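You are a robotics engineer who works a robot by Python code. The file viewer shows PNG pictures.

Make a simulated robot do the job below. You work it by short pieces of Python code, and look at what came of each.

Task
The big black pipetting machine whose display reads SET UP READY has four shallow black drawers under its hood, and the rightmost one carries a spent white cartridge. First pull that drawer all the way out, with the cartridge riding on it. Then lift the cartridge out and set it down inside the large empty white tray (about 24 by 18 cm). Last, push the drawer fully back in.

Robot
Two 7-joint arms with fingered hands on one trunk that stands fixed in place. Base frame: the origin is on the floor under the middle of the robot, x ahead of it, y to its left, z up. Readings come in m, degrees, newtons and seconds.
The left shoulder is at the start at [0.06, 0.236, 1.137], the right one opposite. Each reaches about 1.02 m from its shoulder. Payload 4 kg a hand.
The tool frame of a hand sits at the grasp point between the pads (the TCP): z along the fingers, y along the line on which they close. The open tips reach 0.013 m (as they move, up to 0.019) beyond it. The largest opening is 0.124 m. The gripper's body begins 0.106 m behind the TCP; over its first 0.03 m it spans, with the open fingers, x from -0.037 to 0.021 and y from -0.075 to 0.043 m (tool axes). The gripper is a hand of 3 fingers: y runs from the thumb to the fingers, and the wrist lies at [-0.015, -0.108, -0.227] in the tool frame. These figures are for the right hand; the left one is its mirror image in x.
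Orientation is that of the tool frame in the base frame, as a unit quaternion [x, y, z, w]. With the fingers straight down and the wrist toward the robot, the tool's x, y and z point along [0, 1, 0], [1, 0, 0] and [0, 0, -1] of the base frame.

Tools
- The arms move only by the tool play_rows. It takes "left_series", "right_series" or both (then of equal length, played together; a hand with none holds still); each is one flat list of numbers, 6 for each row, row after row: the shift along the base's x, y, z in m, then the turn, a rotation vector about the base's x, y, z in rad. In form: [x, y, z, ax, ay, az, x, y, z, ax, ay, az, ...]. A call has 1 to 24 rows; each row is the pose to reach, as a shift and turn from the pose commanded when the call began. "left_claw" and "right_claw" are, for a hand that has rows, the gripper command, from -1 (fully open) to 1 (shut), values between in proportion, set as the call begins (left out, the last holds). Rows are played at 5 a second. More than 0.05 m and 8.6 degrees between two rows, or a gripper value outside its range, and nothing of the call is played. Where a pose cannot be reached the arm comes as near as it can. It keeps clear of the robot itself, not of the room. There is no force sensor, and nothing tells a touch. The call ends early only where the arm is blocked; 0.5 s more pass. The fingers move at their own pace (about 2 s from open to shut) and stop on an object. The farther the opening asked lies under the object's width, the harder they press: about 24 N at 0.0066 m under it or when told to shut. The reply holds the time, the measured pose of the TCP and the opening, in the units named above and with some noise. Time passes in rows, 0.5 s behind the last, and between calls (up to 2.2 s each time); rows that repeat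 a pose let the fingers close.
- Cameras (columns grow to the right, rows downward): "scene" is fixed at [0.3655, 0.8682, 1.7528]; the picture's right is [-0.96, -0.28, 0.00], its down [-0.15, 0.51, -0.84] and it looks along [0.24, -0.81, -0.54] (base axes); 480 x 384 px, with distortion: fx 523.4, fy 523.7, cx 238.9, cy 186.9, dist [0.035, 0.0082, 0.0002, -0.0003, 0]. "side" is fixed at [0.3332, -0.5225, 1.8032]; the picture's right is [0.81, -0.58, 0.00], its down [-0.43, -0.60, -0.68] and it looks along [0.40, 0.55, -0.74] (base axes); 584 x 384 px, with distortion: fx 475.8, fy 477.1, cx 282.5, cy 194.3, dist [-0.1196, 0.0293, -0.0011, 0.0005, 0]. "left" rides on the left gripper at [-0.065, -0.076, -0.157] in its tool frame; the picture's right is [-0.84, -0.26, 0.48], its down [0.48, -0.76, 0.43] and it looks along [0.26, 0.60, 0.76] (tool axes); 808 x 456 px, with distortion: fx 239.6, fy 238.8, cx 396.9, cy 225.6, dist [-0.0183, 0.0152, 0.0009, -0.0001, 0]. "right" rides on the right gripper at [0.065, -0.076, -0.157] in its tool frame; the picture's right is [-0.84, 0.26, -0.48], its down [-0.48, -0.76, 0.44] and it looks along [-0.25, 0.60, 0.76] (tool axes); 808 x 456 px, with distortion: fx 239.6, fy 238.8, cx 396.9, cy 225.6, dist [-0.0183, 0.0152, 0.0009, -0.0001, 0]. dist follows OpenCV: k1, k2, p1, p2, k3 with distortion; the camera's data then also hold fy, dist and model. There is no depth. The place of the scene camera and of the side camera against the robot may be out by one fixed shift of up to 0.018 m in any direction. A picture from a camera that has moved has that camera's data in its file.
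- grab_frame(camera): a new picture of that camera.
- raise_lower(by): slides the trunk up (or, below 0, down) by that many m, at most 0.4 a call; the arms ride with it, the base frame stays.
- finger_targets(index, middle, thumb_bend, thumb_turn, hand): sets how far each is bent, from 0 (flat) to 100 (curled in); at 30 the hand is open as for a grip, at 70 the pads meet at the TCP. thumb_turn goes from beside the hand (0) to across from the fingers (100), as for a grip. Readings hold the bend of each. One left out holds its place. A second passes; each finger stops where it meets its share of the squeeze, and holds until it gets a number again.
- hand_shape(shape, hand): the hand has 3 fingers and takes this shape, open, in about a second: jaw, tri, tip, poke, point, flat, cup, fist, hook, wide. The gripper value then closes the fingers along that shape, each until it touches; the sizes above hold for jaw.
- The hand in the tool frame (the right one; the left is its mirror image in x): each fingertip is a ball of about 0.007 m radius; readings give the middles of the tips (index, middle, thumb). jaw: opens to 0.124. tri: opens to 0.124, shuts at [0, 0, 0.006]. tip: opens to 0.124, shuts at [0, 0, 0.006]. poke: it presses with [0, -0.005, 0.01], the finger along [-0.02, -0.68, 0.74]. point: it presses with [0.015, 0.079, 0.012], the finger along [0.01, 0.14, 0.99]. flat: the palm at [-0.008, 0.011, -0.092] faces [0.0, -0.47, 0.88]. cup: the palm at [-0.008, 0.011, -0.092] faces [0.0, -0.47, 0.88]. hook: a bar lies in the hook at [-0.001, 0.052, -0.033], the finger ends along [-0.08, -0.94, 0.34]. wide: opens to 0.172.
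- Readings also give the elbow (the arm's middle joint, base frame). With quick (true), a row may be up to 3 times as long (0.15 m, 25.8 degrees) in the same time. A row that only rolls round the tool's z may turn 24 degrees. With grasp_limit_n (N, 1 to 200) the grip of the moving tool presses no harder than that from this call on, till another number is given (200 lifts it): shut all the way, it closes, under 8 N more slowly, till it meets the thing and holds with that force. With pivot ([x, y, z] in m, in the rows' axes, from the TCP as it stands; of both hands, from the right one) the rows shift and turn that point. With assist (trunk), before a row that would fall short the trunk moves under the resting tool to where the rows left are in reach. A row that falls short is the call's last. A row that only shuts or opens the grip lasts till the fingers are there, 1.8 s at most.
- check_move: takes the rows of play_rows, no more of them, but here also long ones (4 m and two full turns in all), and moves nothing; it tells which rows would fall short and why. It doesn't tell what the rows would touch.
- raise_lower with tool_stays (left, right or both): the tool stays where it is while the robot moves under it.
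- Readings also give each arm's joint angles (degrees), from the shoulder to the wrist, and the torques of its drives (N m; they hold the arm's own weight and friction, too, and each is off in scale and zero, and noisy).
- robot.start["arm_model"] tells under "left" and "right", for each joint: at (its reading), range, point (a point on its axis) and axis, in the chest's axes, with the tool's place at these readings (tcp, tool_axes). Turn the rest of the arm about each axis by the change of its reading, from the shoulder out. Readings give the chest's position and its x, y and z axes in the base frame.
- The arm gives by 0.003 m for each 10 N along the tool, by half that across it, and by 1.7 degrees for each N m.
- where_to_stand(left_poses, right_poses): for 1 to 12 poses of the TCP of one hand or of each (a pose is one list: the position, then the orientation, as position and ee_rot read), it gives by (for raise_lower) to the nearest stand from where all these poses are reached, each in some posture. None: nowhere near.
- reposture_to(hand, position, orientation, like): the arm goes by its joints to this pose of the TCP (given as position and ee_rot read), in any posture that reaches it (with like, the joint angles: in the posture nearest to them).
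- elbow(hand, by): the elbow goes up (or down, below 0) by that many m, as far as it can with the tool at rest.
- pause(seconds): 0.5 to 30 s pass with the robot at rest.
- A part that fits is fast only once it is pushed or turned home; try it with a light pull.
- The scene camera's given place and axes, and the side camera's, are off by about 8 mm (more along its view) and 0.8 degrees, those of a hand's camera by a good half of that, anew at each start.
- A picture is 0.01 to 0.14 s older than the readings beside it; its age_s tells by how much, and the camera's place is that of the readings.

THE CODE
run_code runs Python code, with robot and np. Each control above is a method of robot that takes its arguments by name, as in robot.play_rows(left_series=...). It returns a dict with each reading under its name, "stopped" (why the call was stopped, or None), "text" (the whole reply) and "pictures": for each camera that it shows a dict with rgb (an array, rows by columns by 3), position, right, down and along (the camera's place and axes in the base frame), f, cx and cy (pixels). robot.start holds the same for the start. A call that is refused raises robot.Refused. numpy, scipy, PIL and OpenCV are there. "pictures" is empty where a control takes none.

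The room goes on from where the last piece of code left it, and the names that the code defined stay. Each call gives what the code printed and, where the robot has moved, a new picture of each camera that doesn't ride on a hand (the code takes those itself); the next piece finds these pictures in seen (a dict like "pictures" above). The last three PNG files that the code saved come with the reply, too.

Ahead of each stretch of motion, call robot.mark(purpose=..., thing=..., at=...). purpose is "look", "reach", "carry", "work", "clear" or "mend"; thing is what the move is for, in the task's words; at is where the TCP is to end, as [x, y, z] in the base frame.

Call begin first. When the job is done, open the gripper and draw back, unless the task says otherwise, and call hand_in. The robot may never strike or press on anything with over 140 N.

Request:
begin()

```text
The code runs in /workdir/runs/start0.
t: 0.0
left_position: [0.613, 0.0535, 1.2541]
left_ee_rot: [0.707, 0.707, -0.001, 0.0]
left_finger_gap: 0.1239
left_shape: jaw
left_bend: [30.0, 30.0, 30.0, 98.0]
left_fingertips: [[-0.0081, 0.0689, 0.0057], [0.0092, 0.0692, 0.0048], [0.0004, -0.069, 0.0017]]
left_joint angles: [-38.5, 18.3, -8.5, 93.1, -40.9, 50.6, 45.8]
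left_joint torques: [-4.71, -14.33, 5.31, -10.68, -0.39, -0.81, -0.25]
left_elbow: [0.1915, 0.2711, 1.514]
right_position: [0.4995, -0.4351, 1.3045]
right_ee_rot: [0.707, 0.707, 0.0, -0.001]
right_finger_gap: 0.1236
right_shape: jaw
right_bend: [30.0, 30.0, 30.0, 98.0]
right_fingertips: [[0.0078, 0.0691, 0.0052], [-0.0091, 0.0697, 0.0054], [0.0003, -0.0693, 0.0017]]
right_joint angles: [15.7, -10.7, 3.7, 99.5, -9.9, 51.0, -15.2]
right_joint torques: [-1.83, -8.94, 3.66, -8.97, 0.18, -0.66, 0.07]
right_elbow: [0.0267, -0.3624, 1.5137]
trunk travel left (down, up): [-0.5, 0.09]
chest position: [0.0011, -0.001, 1.1363]
chest axes: [[1.0, 0.0, -0.0013], [0.0, 1.0, 0.0007], [0.0013, -0.0007, 1.0]]
at 0 s; pictures: scene, side
```

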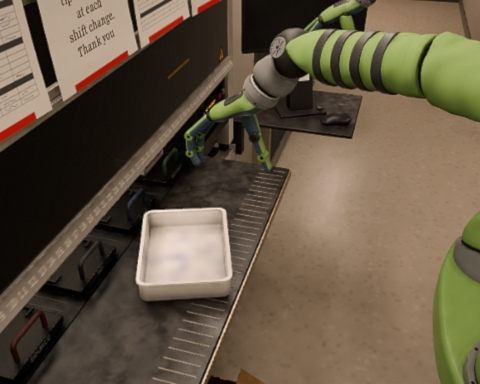

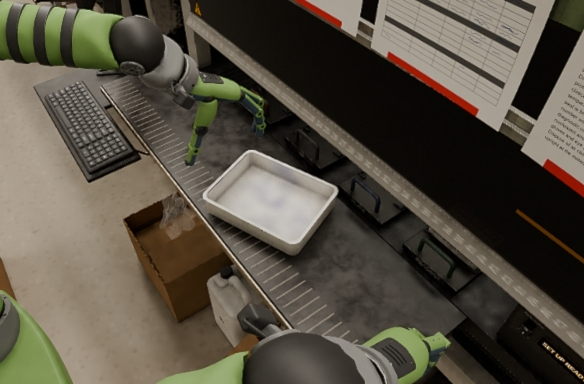

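```python
from PIL import Image
import cv2, json
print(robot.start.keys())
print(robot.start['arm_model'])
pics={}
for c in ['scene','side','left','right']:
    r=robot.grab_frame(camera=c)
    p=r['pictures'][c]
    pics[c]=p
    print(c,{k:v for k,v in p.items() if k!='rgb'})
def up(p,name,s=2,box=None):
    im=Image.fromarray(p['rgb'].astype(np.uint8))
    if box: im=im.crop(box)
    im=im.resize((int(im.width*s),int(im.height*s)),Image.LANCZOS)
    im.save(name)
up(pics['left'],'left.png',2)
up(pics['right'],'right.png',2)
up(pics['side'],'side.png',3)
```

```text
dict_keys(['stopped', 'text', 't', 'left_position', 'left_ee_rot', 'left_finger_gap', 'left_shape', 'left_bend', 'left_fingertips', 'left_joint angles', 'left_joint torques', 'left_elbow', 'right_position', 'right_ee_rot', 'right_finger_gap', 'right_shape', 'right_bend', 'right_fingertips', 'right_joint angles', 'right_joint torques', 'right_elbow', 'trunk travel left (down, up)', 'chest position', 'chest axes', 'pictures', 'arm_model'])
{'left': {'at': [-38.5, 18.32, -8.49, 93.09, -40.88, 50.59, 45.81], 'range': [[-129.0, 129.0], [-84.0, 118.0], [-147.0, 147.0], [2.0, 147.0], [-164.0, 164.0], [-115.0, 115.0], [-172.0, 172.0]], 'point': [[0.0588, 0.1772, -0.1614], [0.0585, 0.2364, 0.0002], [0.0877, 0.2533, 0.1146], [0.1883, 0.2715, 0.3764], [0.2962, 0.21, 0.3922], [0.5014, 0.0701, 0.3464], [0.5436, 0.07, 0.2906]], 'axis': [[-0.0012, 0.3435, 0.9392], [0.6229, 0.735, -0.2681], [-0.2447, -0.1424, -0.9591], [0.5064, 0.8248, -0.2517], [-0.8124, 0.5542, 0.1813], [0.572, 0.6973, 0.432], [-0.6031, 0.0005, 0.7977]], 'slides': [False, False, False, False, False, False, False], 'tcp': [0.6094, 0.0548, 0.1199], 'tool_axes': [[0.0, 1.0, -0.0006], [1.0, 0.0, 0.0016], [0.0016, -0.0006, -1.0]]}, 'right': {'at': [15.66, -10.71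, 3.68, 99.46, -9.87, 50.98, -15.16], 'range': [[-129.0, 129.0], [-84.0, 118.0], [-147.0, 147.0], [2.0, 147.0], [-164.0, 164.0], [-115.0, 115.0], [-172.0, 172.0]], 'point': [[0.0588, -0.1759, -0.1612], [0.0585, -0.2348, 0.0005], [0.0371, -0.2693, 0.1127], [0.0247, -0.3598, 0.3785], [0.1401, -0.3967, 0.4097], [0.3871, -0.448, 0.3971], [0.4293, -0.4481, 0.3412]], 'axis': [[0.0012, 0.3423, -0.9396], [0.2694, 0.9047, 0.3299], [-0.1802, -0.2892, 0.9402], [0.2082, 0.9229, 0.3238], [0.9779, -0.2031, -0.0498], [0.2085, 0.9653, 0.157], [0.603, -0.0005, -0.7977]], 'slides': [False, False, False, False, False, False, False], 'tcp': [0.495, -0.4331, 0.1705], 'tool_axes': [[-0.0001, 1.0, -0.0007], [1.0, 0.0001, 0.0015], [0.0015, -0.0007, -1.0]]}}
scene {'position': array([0.3655, 0.8682, 1.7528]), 'right': array([-0.9588, -0.2842,  0.    ]), 'down': array([-0.1525,  0.5143, -0.844 ]), 'along': array([ 0.2399, -0.8092, -0.5364]), 'f': 523.4, 'cx': 238.9, 'cy': 186.9, 'fy': 523.7, 'dist': array([ 0.035 ,  0.0082,  0.0002, -0.0003,  0.    ]), 'model': 'radial', 'age_s': 0.046}
side {'position': array([ 0.3332, -0.5225,  1.8032]), 'right': array([ 0.8113, -0.5846,  0.    ]), 'down': array([-0.4301, -0.5969, -0.6773]), 'along': array([ 0.3959,  0.5495, -0.7357]), 'f': 475.8, 'cx': 282.5, 'cy': 194.3, 'fy': 477.1, 'dist': array([-0.1196,  0.0293, -0.0011,  0.0005,  0.    ]), 'model': 'radial', 'age_s': 0.064}
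left {'position': array([ 0.5374, -0.0133,  1.4121]), 'right': array([-0.2585, -0.8366, -0.483 ]), 'down': array([-0.7605,  0.4845, -0.4322]), 'along': array([ 0.5956,  0.2556, -0.7615]), 'f': 239.6, 'cx': 396.9, 'cy': 225.6, 'fy': 238.8, 'dist': array([-0.0183,  0.0152,  0.0009, -0.0001,  0.    ]), 'model': 'radial', 'age_s': 0.04}
right {'position': array([ 0.4218, -0.3698,  1.4619]), 'right': array([ 0.2554, -0.8379,  0.4826]), 'down': array([-0.7606, -0.4822, -0.4348]), 'along': array([ 0.597 , -0.256 , -0.7603]), 'f': 239.6, 'cx': 396.9, 'cy': 225.6, 'fy': 238.8, 'dist': array([-0.0183,  0.0152,  0.0009, -0.0001,  0.    ]), 'model': 'radial', 'age_s': 0.031}
at 0 s; pictures: left.png, right.png, side.png
```

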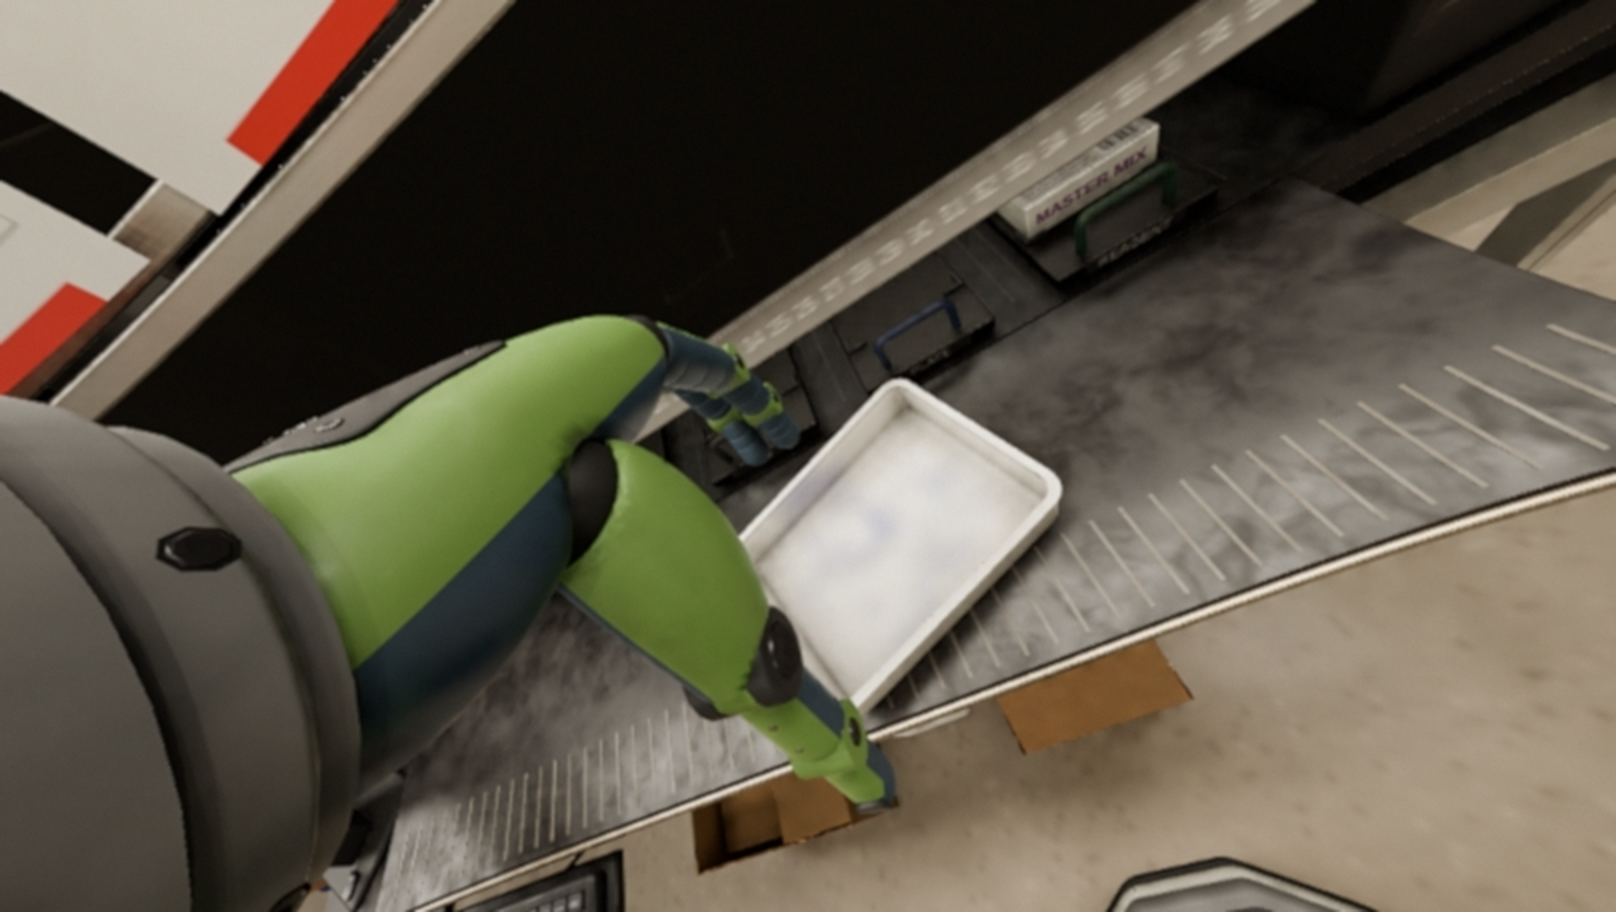

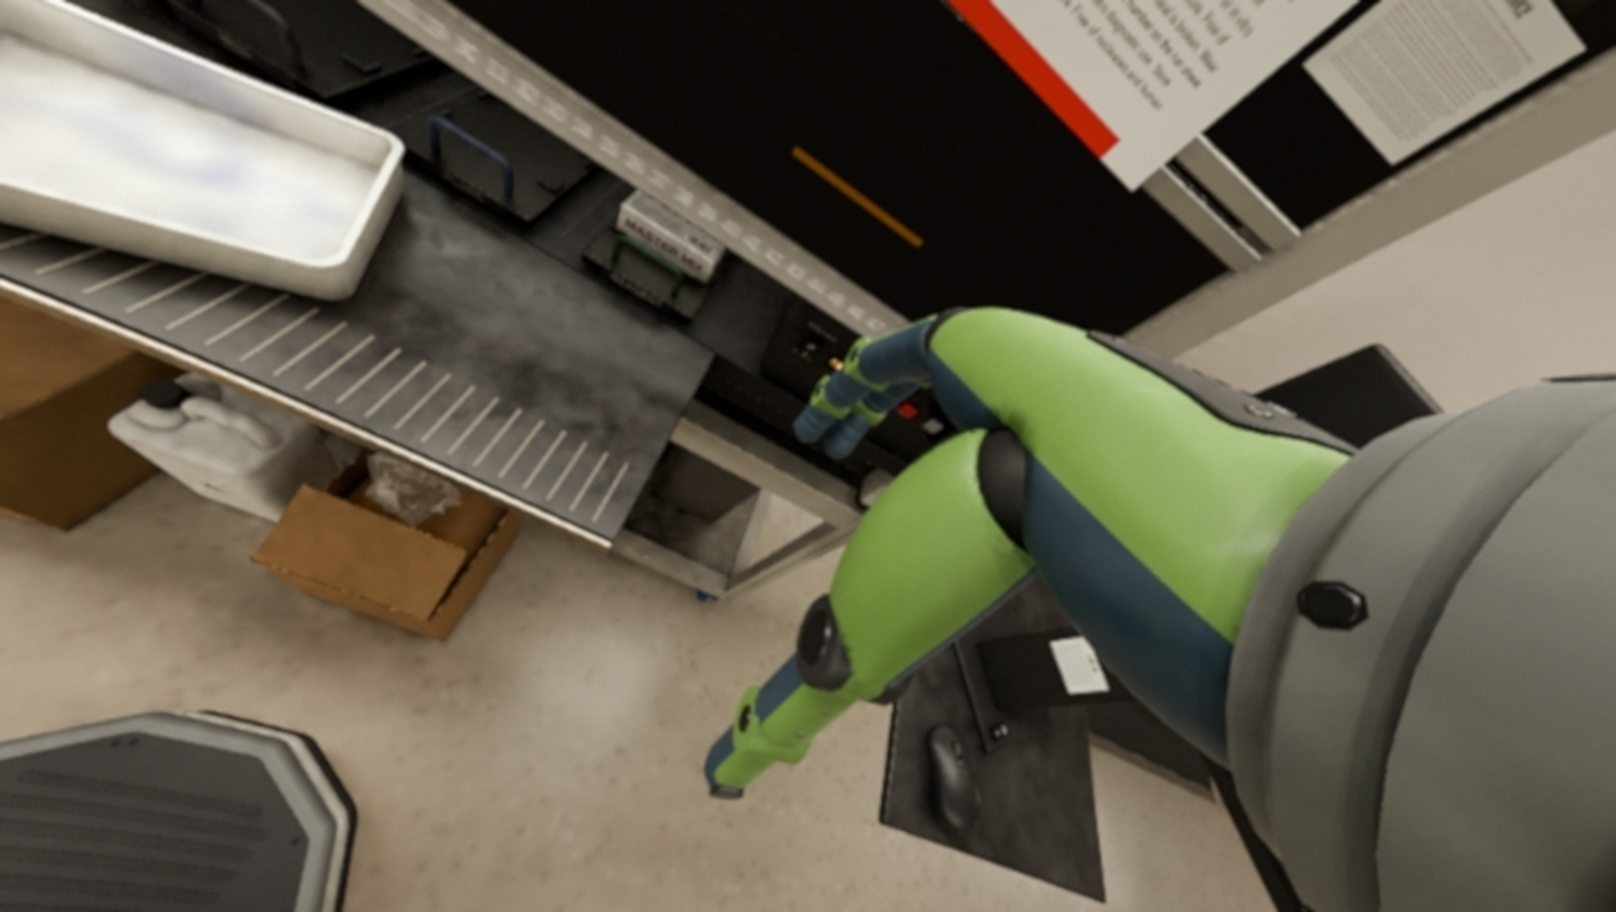

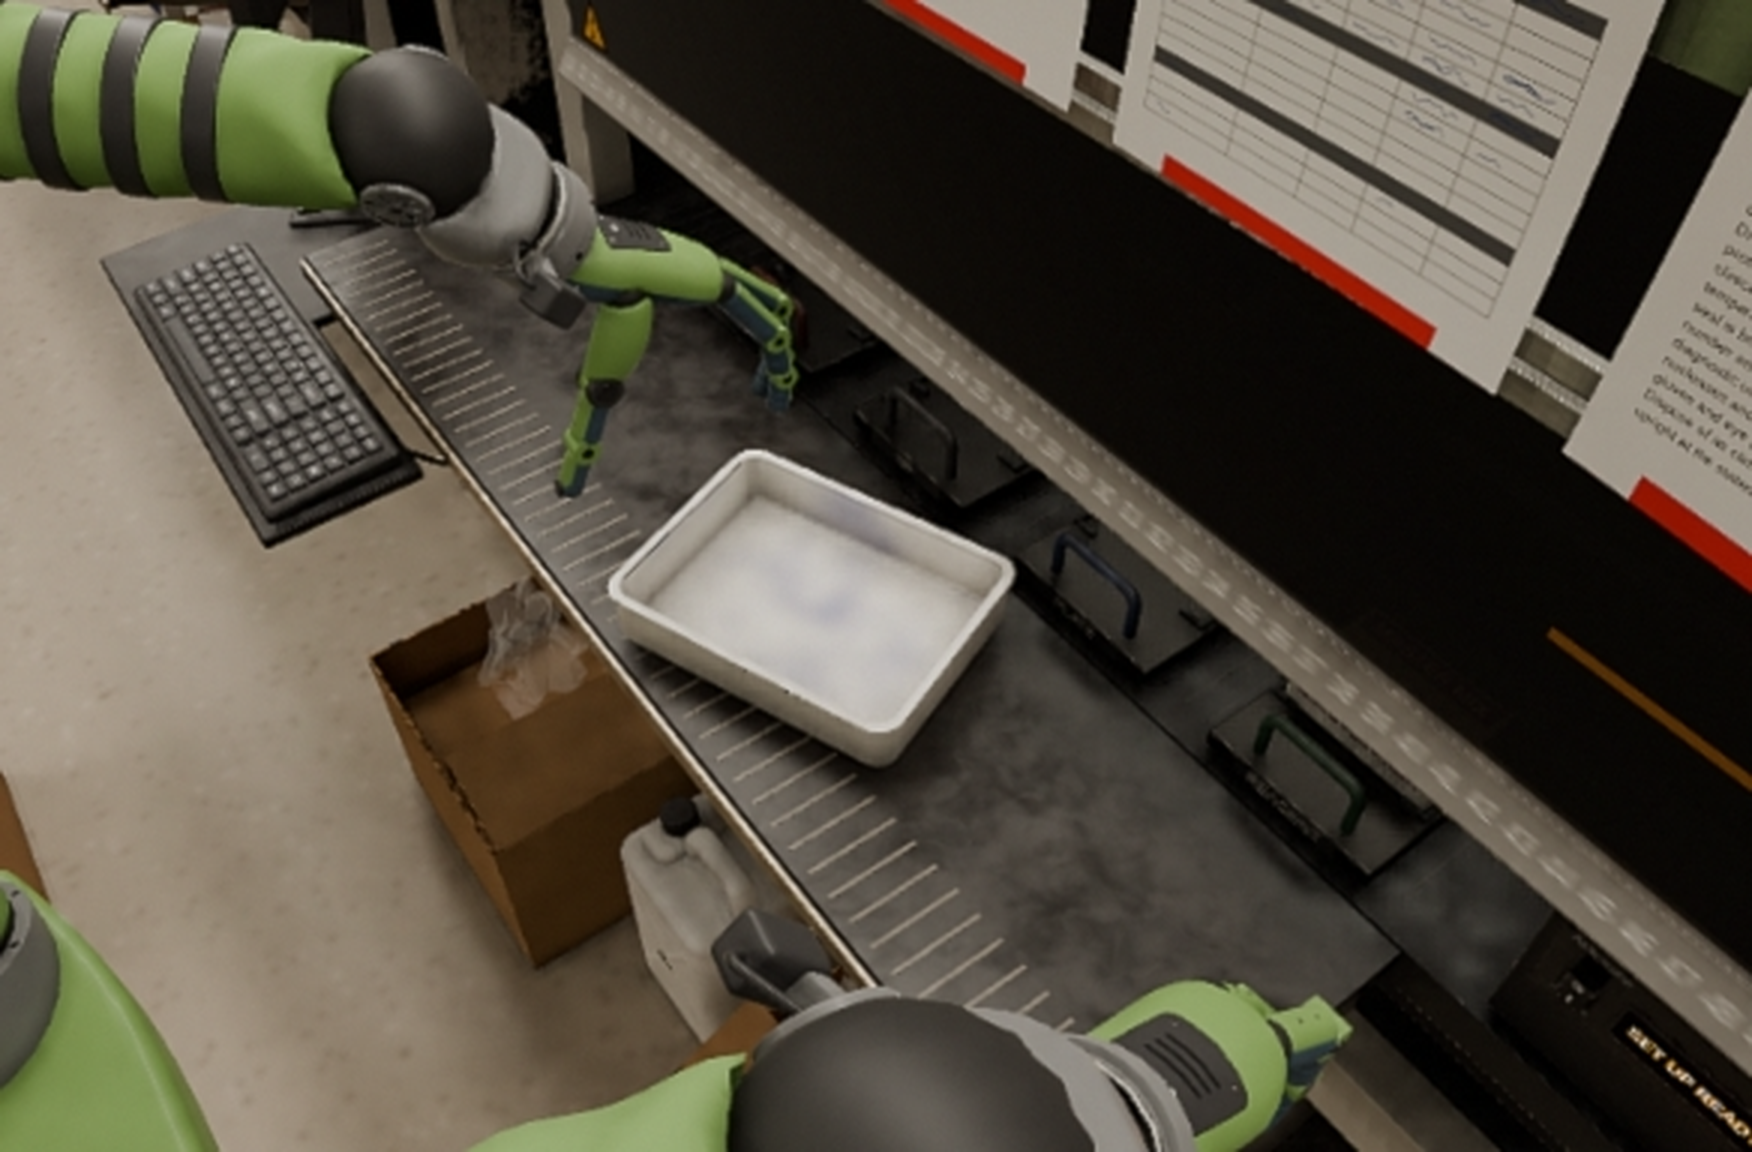

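```python
def avg(c,n=6):
    ps=[robot.grab_frame(camera=c)['pictures'][c] for i in range(n)]
    p=dict(ps[-1]); p['rgb']=np.mean([q['rgb'].astype(float) for q in ps],0)
    p['position']=np.mean([q['position'] for q in ps],0)
    for k in ['right','down','along']:
        p[k]=np.mean([q[k] for q in ps],0)
    return p
P0={c:avg(c) for c in ['scene','side','left','right']}
from PIL import ImageDraw
def zoom(p,name,box,s=8,g=0.55,grid=10,pts=None):
    a=np.clip(p['rgb'].astype(float)/255,0,1)**g*255
    im=Image.fromarray(a.astype(np.uint8)).crop(box)
    im=im.resize((int(im.width*s),int(im.height*s)),Image.BICUBIC)
    d=ImageDraw.Draw(im)
    if grid:
        for x in range((box[0]//grid+1)*grid,box[2],grid):
            X=(x-box[0]+.5)*s; d.line([(X,0),(X,8)],fill=(255,255,0)); d.text((X+2,8),str(x),fill=(255,255,0))
            for y in range((box[1]//grid+1)*grid,box[3],grid):
                Y=(y-box[1]+.5)*s; d.ellipse([X-1,Y-1,X+1,Y+1],fill=(255,255,0))
        for y in range((box[1]//grid+1)*grid,box[3],grid):
            Y=(y-box[1]+.5)*s; d.line([(0,Y),(8,Y)],fill=(255,255,0)); d.text((10,Y-5),str(y),fill=(255,255,0))
    if pts is not None:
        for (u,v) in pts:
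            X=(u-box[0]+.5)*s;Y=(v-box[1]+.5)*s
            d.ellipse([X-3,Y-3,X+3,Y+3],outline=(255,0,0))
    im.save(name)
zoom(P0['side'],'a.png',(380,200,510,320),9)
zoom(P0['left'],'b.png',(480,40,630,160),9)
zoom(P0['right'],'c.png',(270,75,390,190),9)
```

```text
at 0 s; pictures: a.png, b.png, c.png
```

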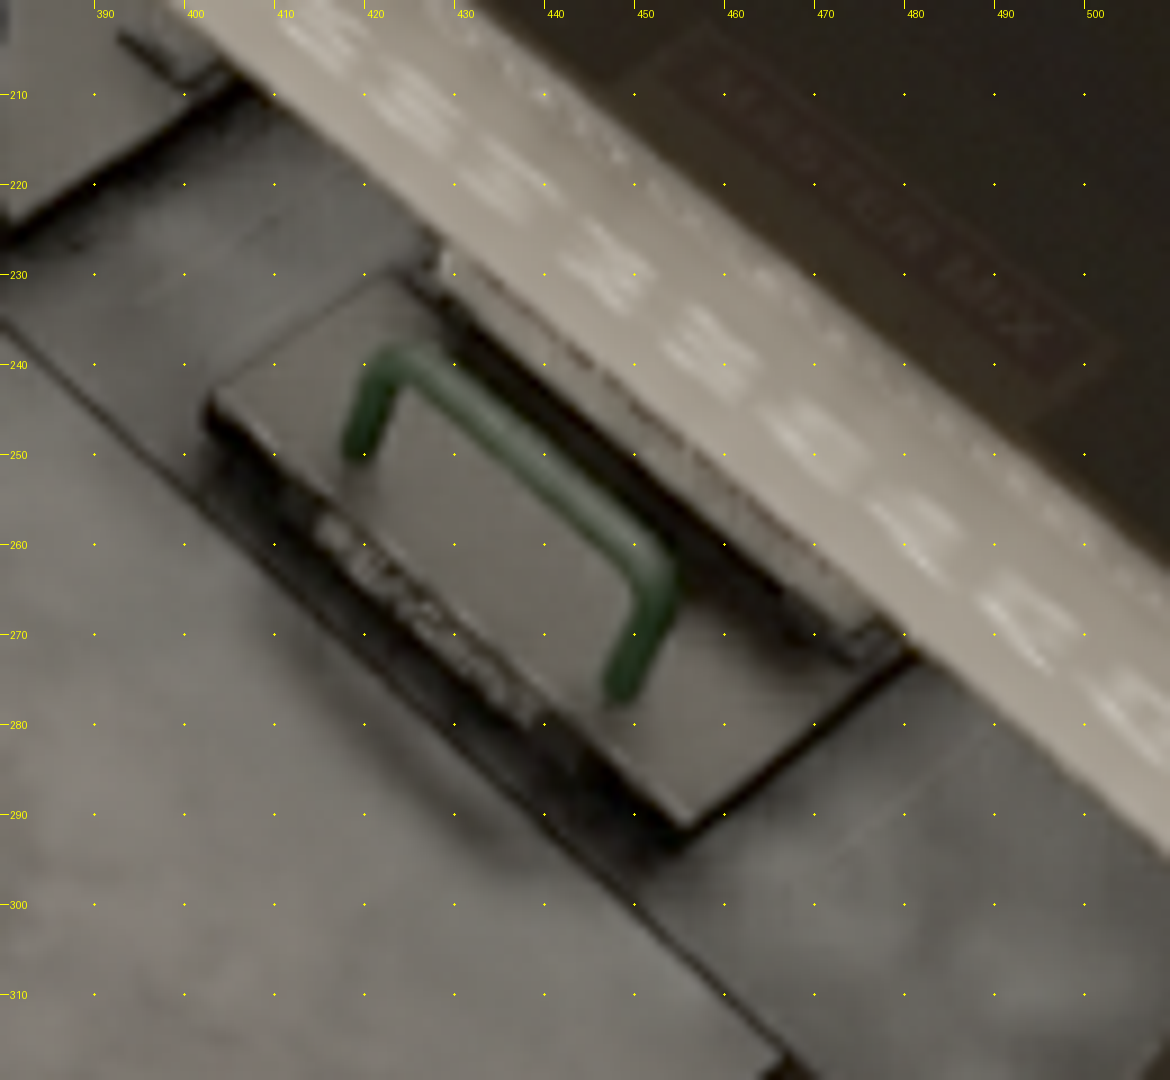

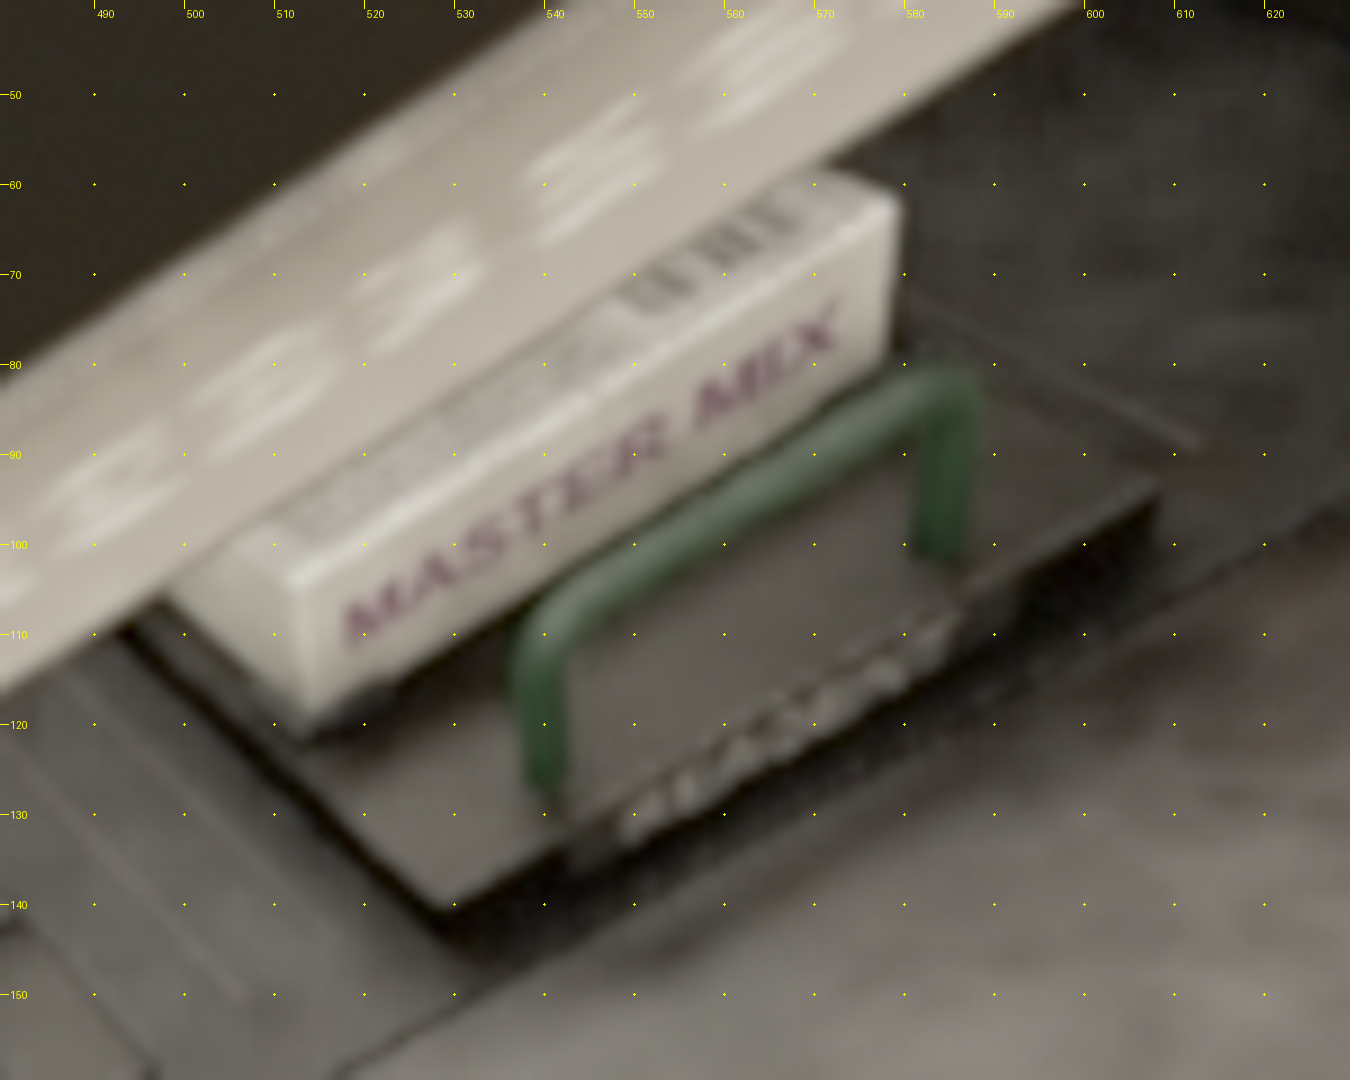

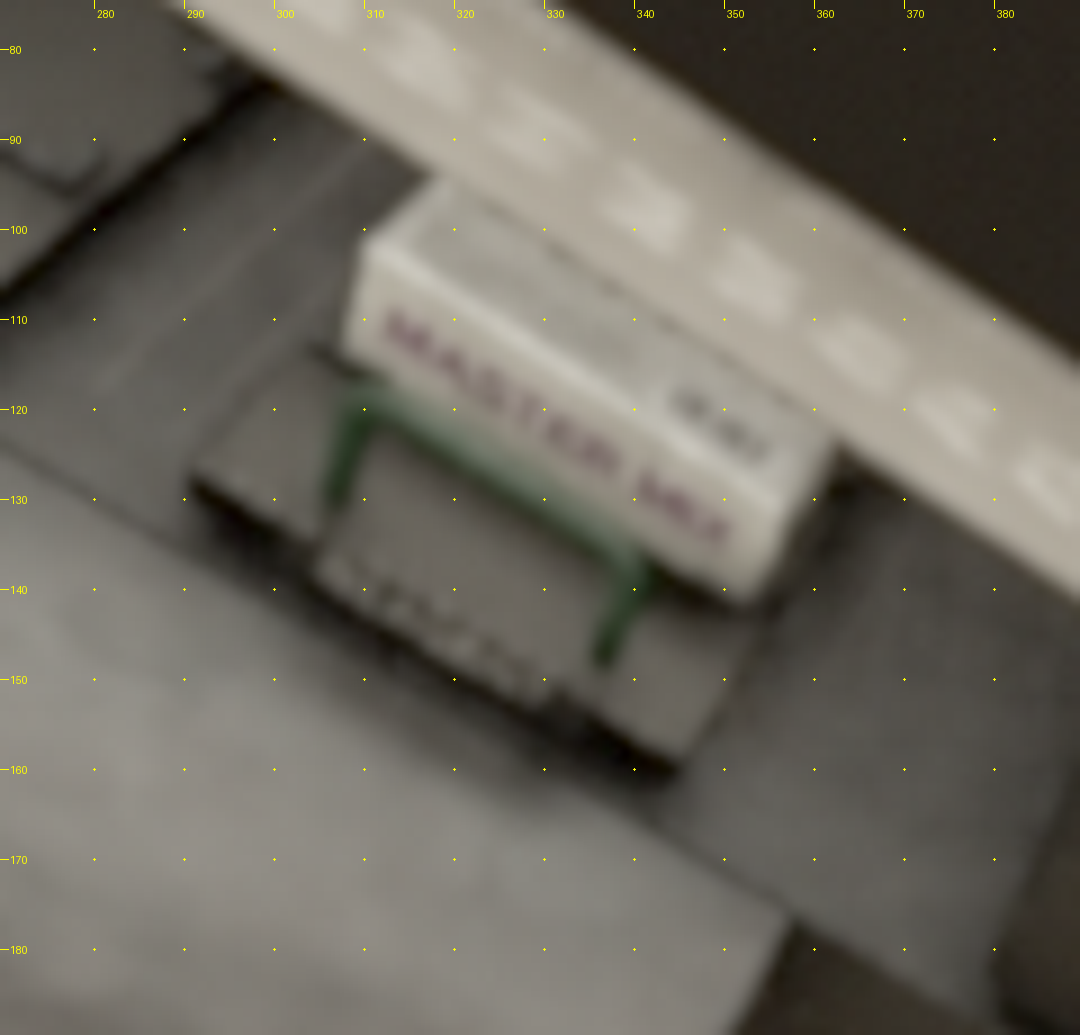

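```python
zoom(P0['scene'],'a.png',(110,110,310,310),6)
zoom(P0['side'],'b.png',(190,110,400,290),6)
zoom(P0['left'],'c.png',(350,130,570,380),5)
```

```text
at 0 s; pictures: a.png, b.png, c.png
```

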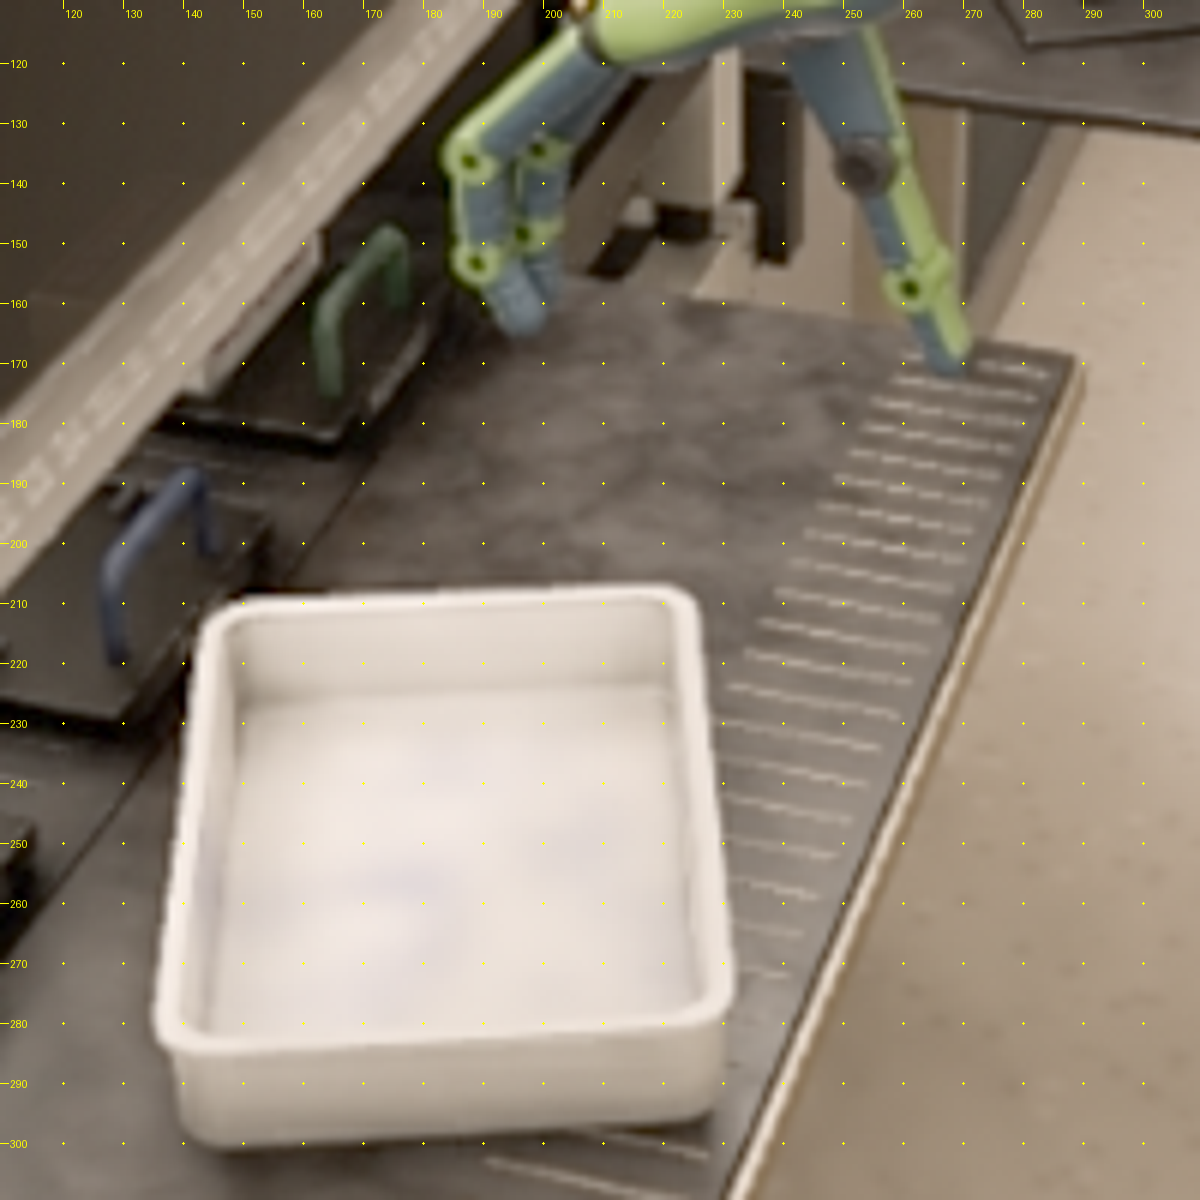

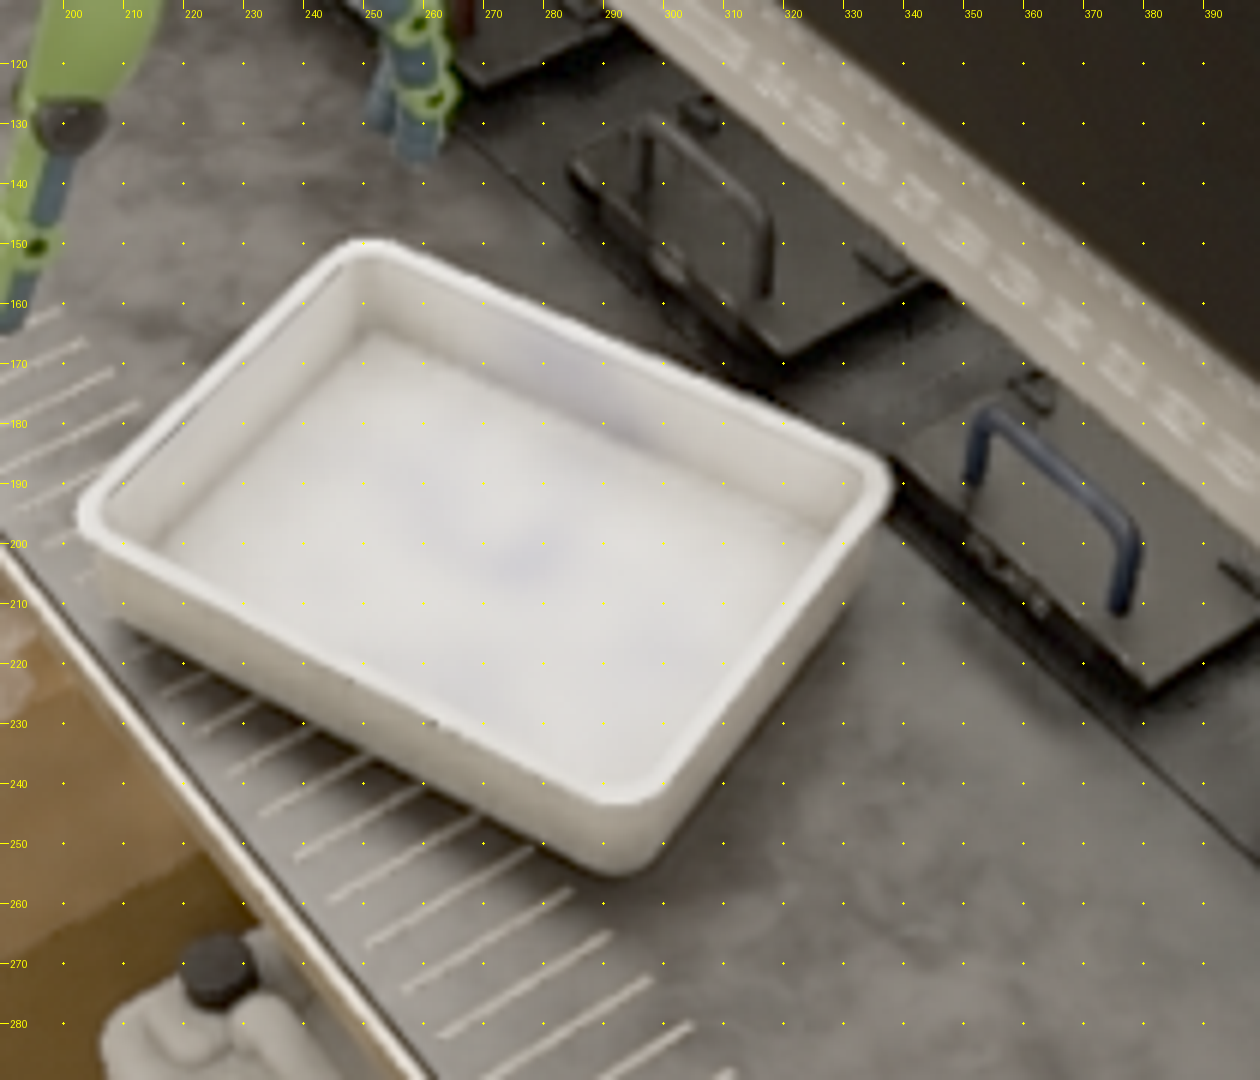

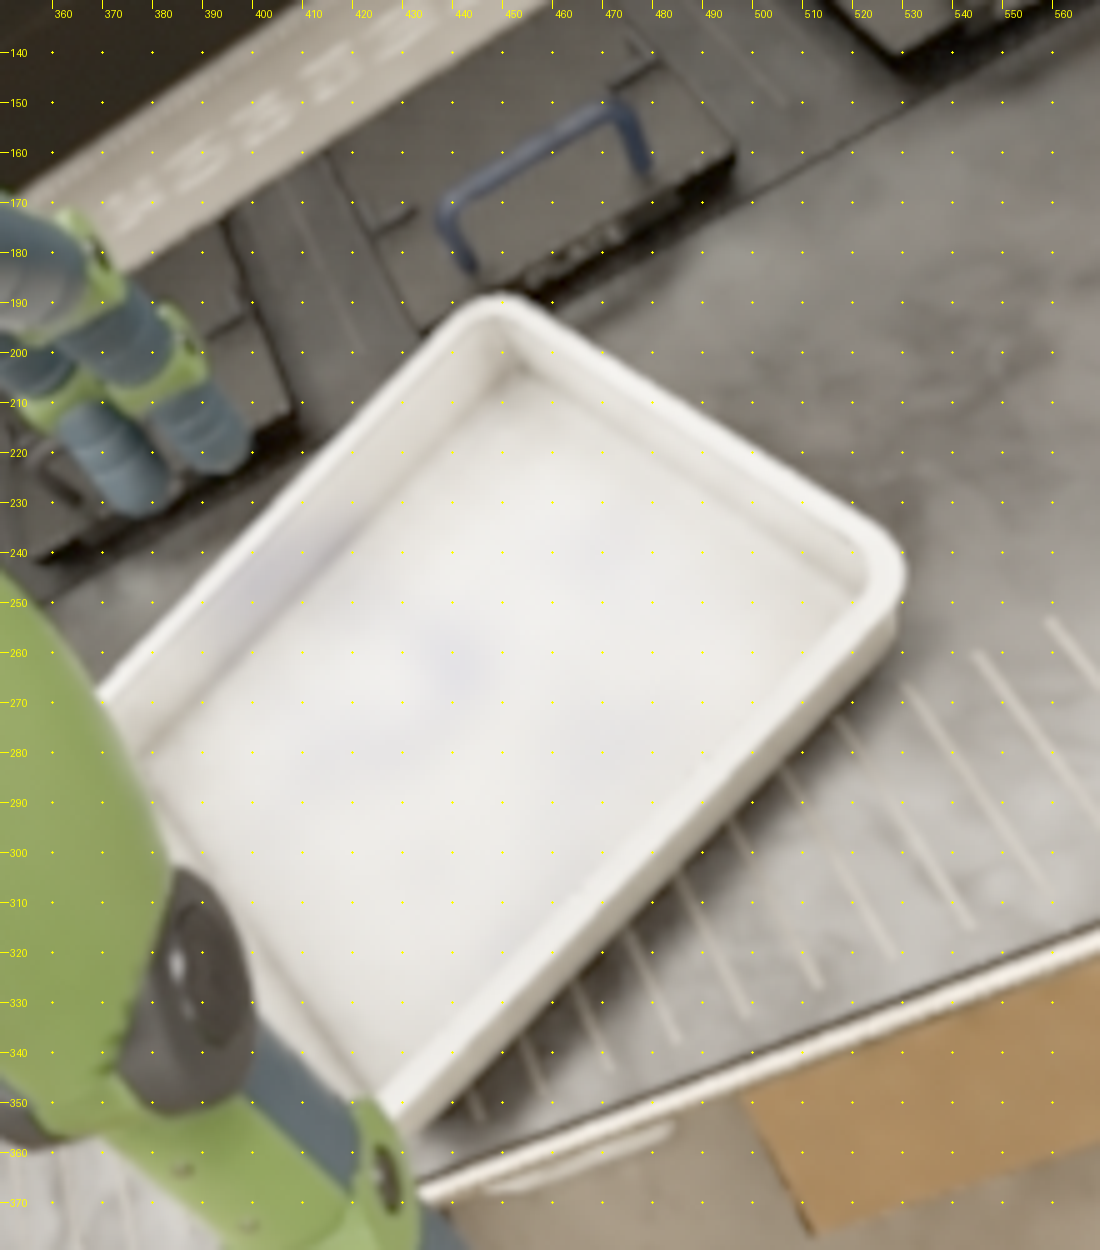

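```python
zoom(P0['right'],'a.png',(0,0,290,190),5)
zoom(P0['right'],'b.png',(250,100,500,320),5)
zoom(P0['scene'],'c.png',(0,0,480,384),3,grid=20)
```

```text
at 0 s; pictures: a.png, b.png, c.png
```

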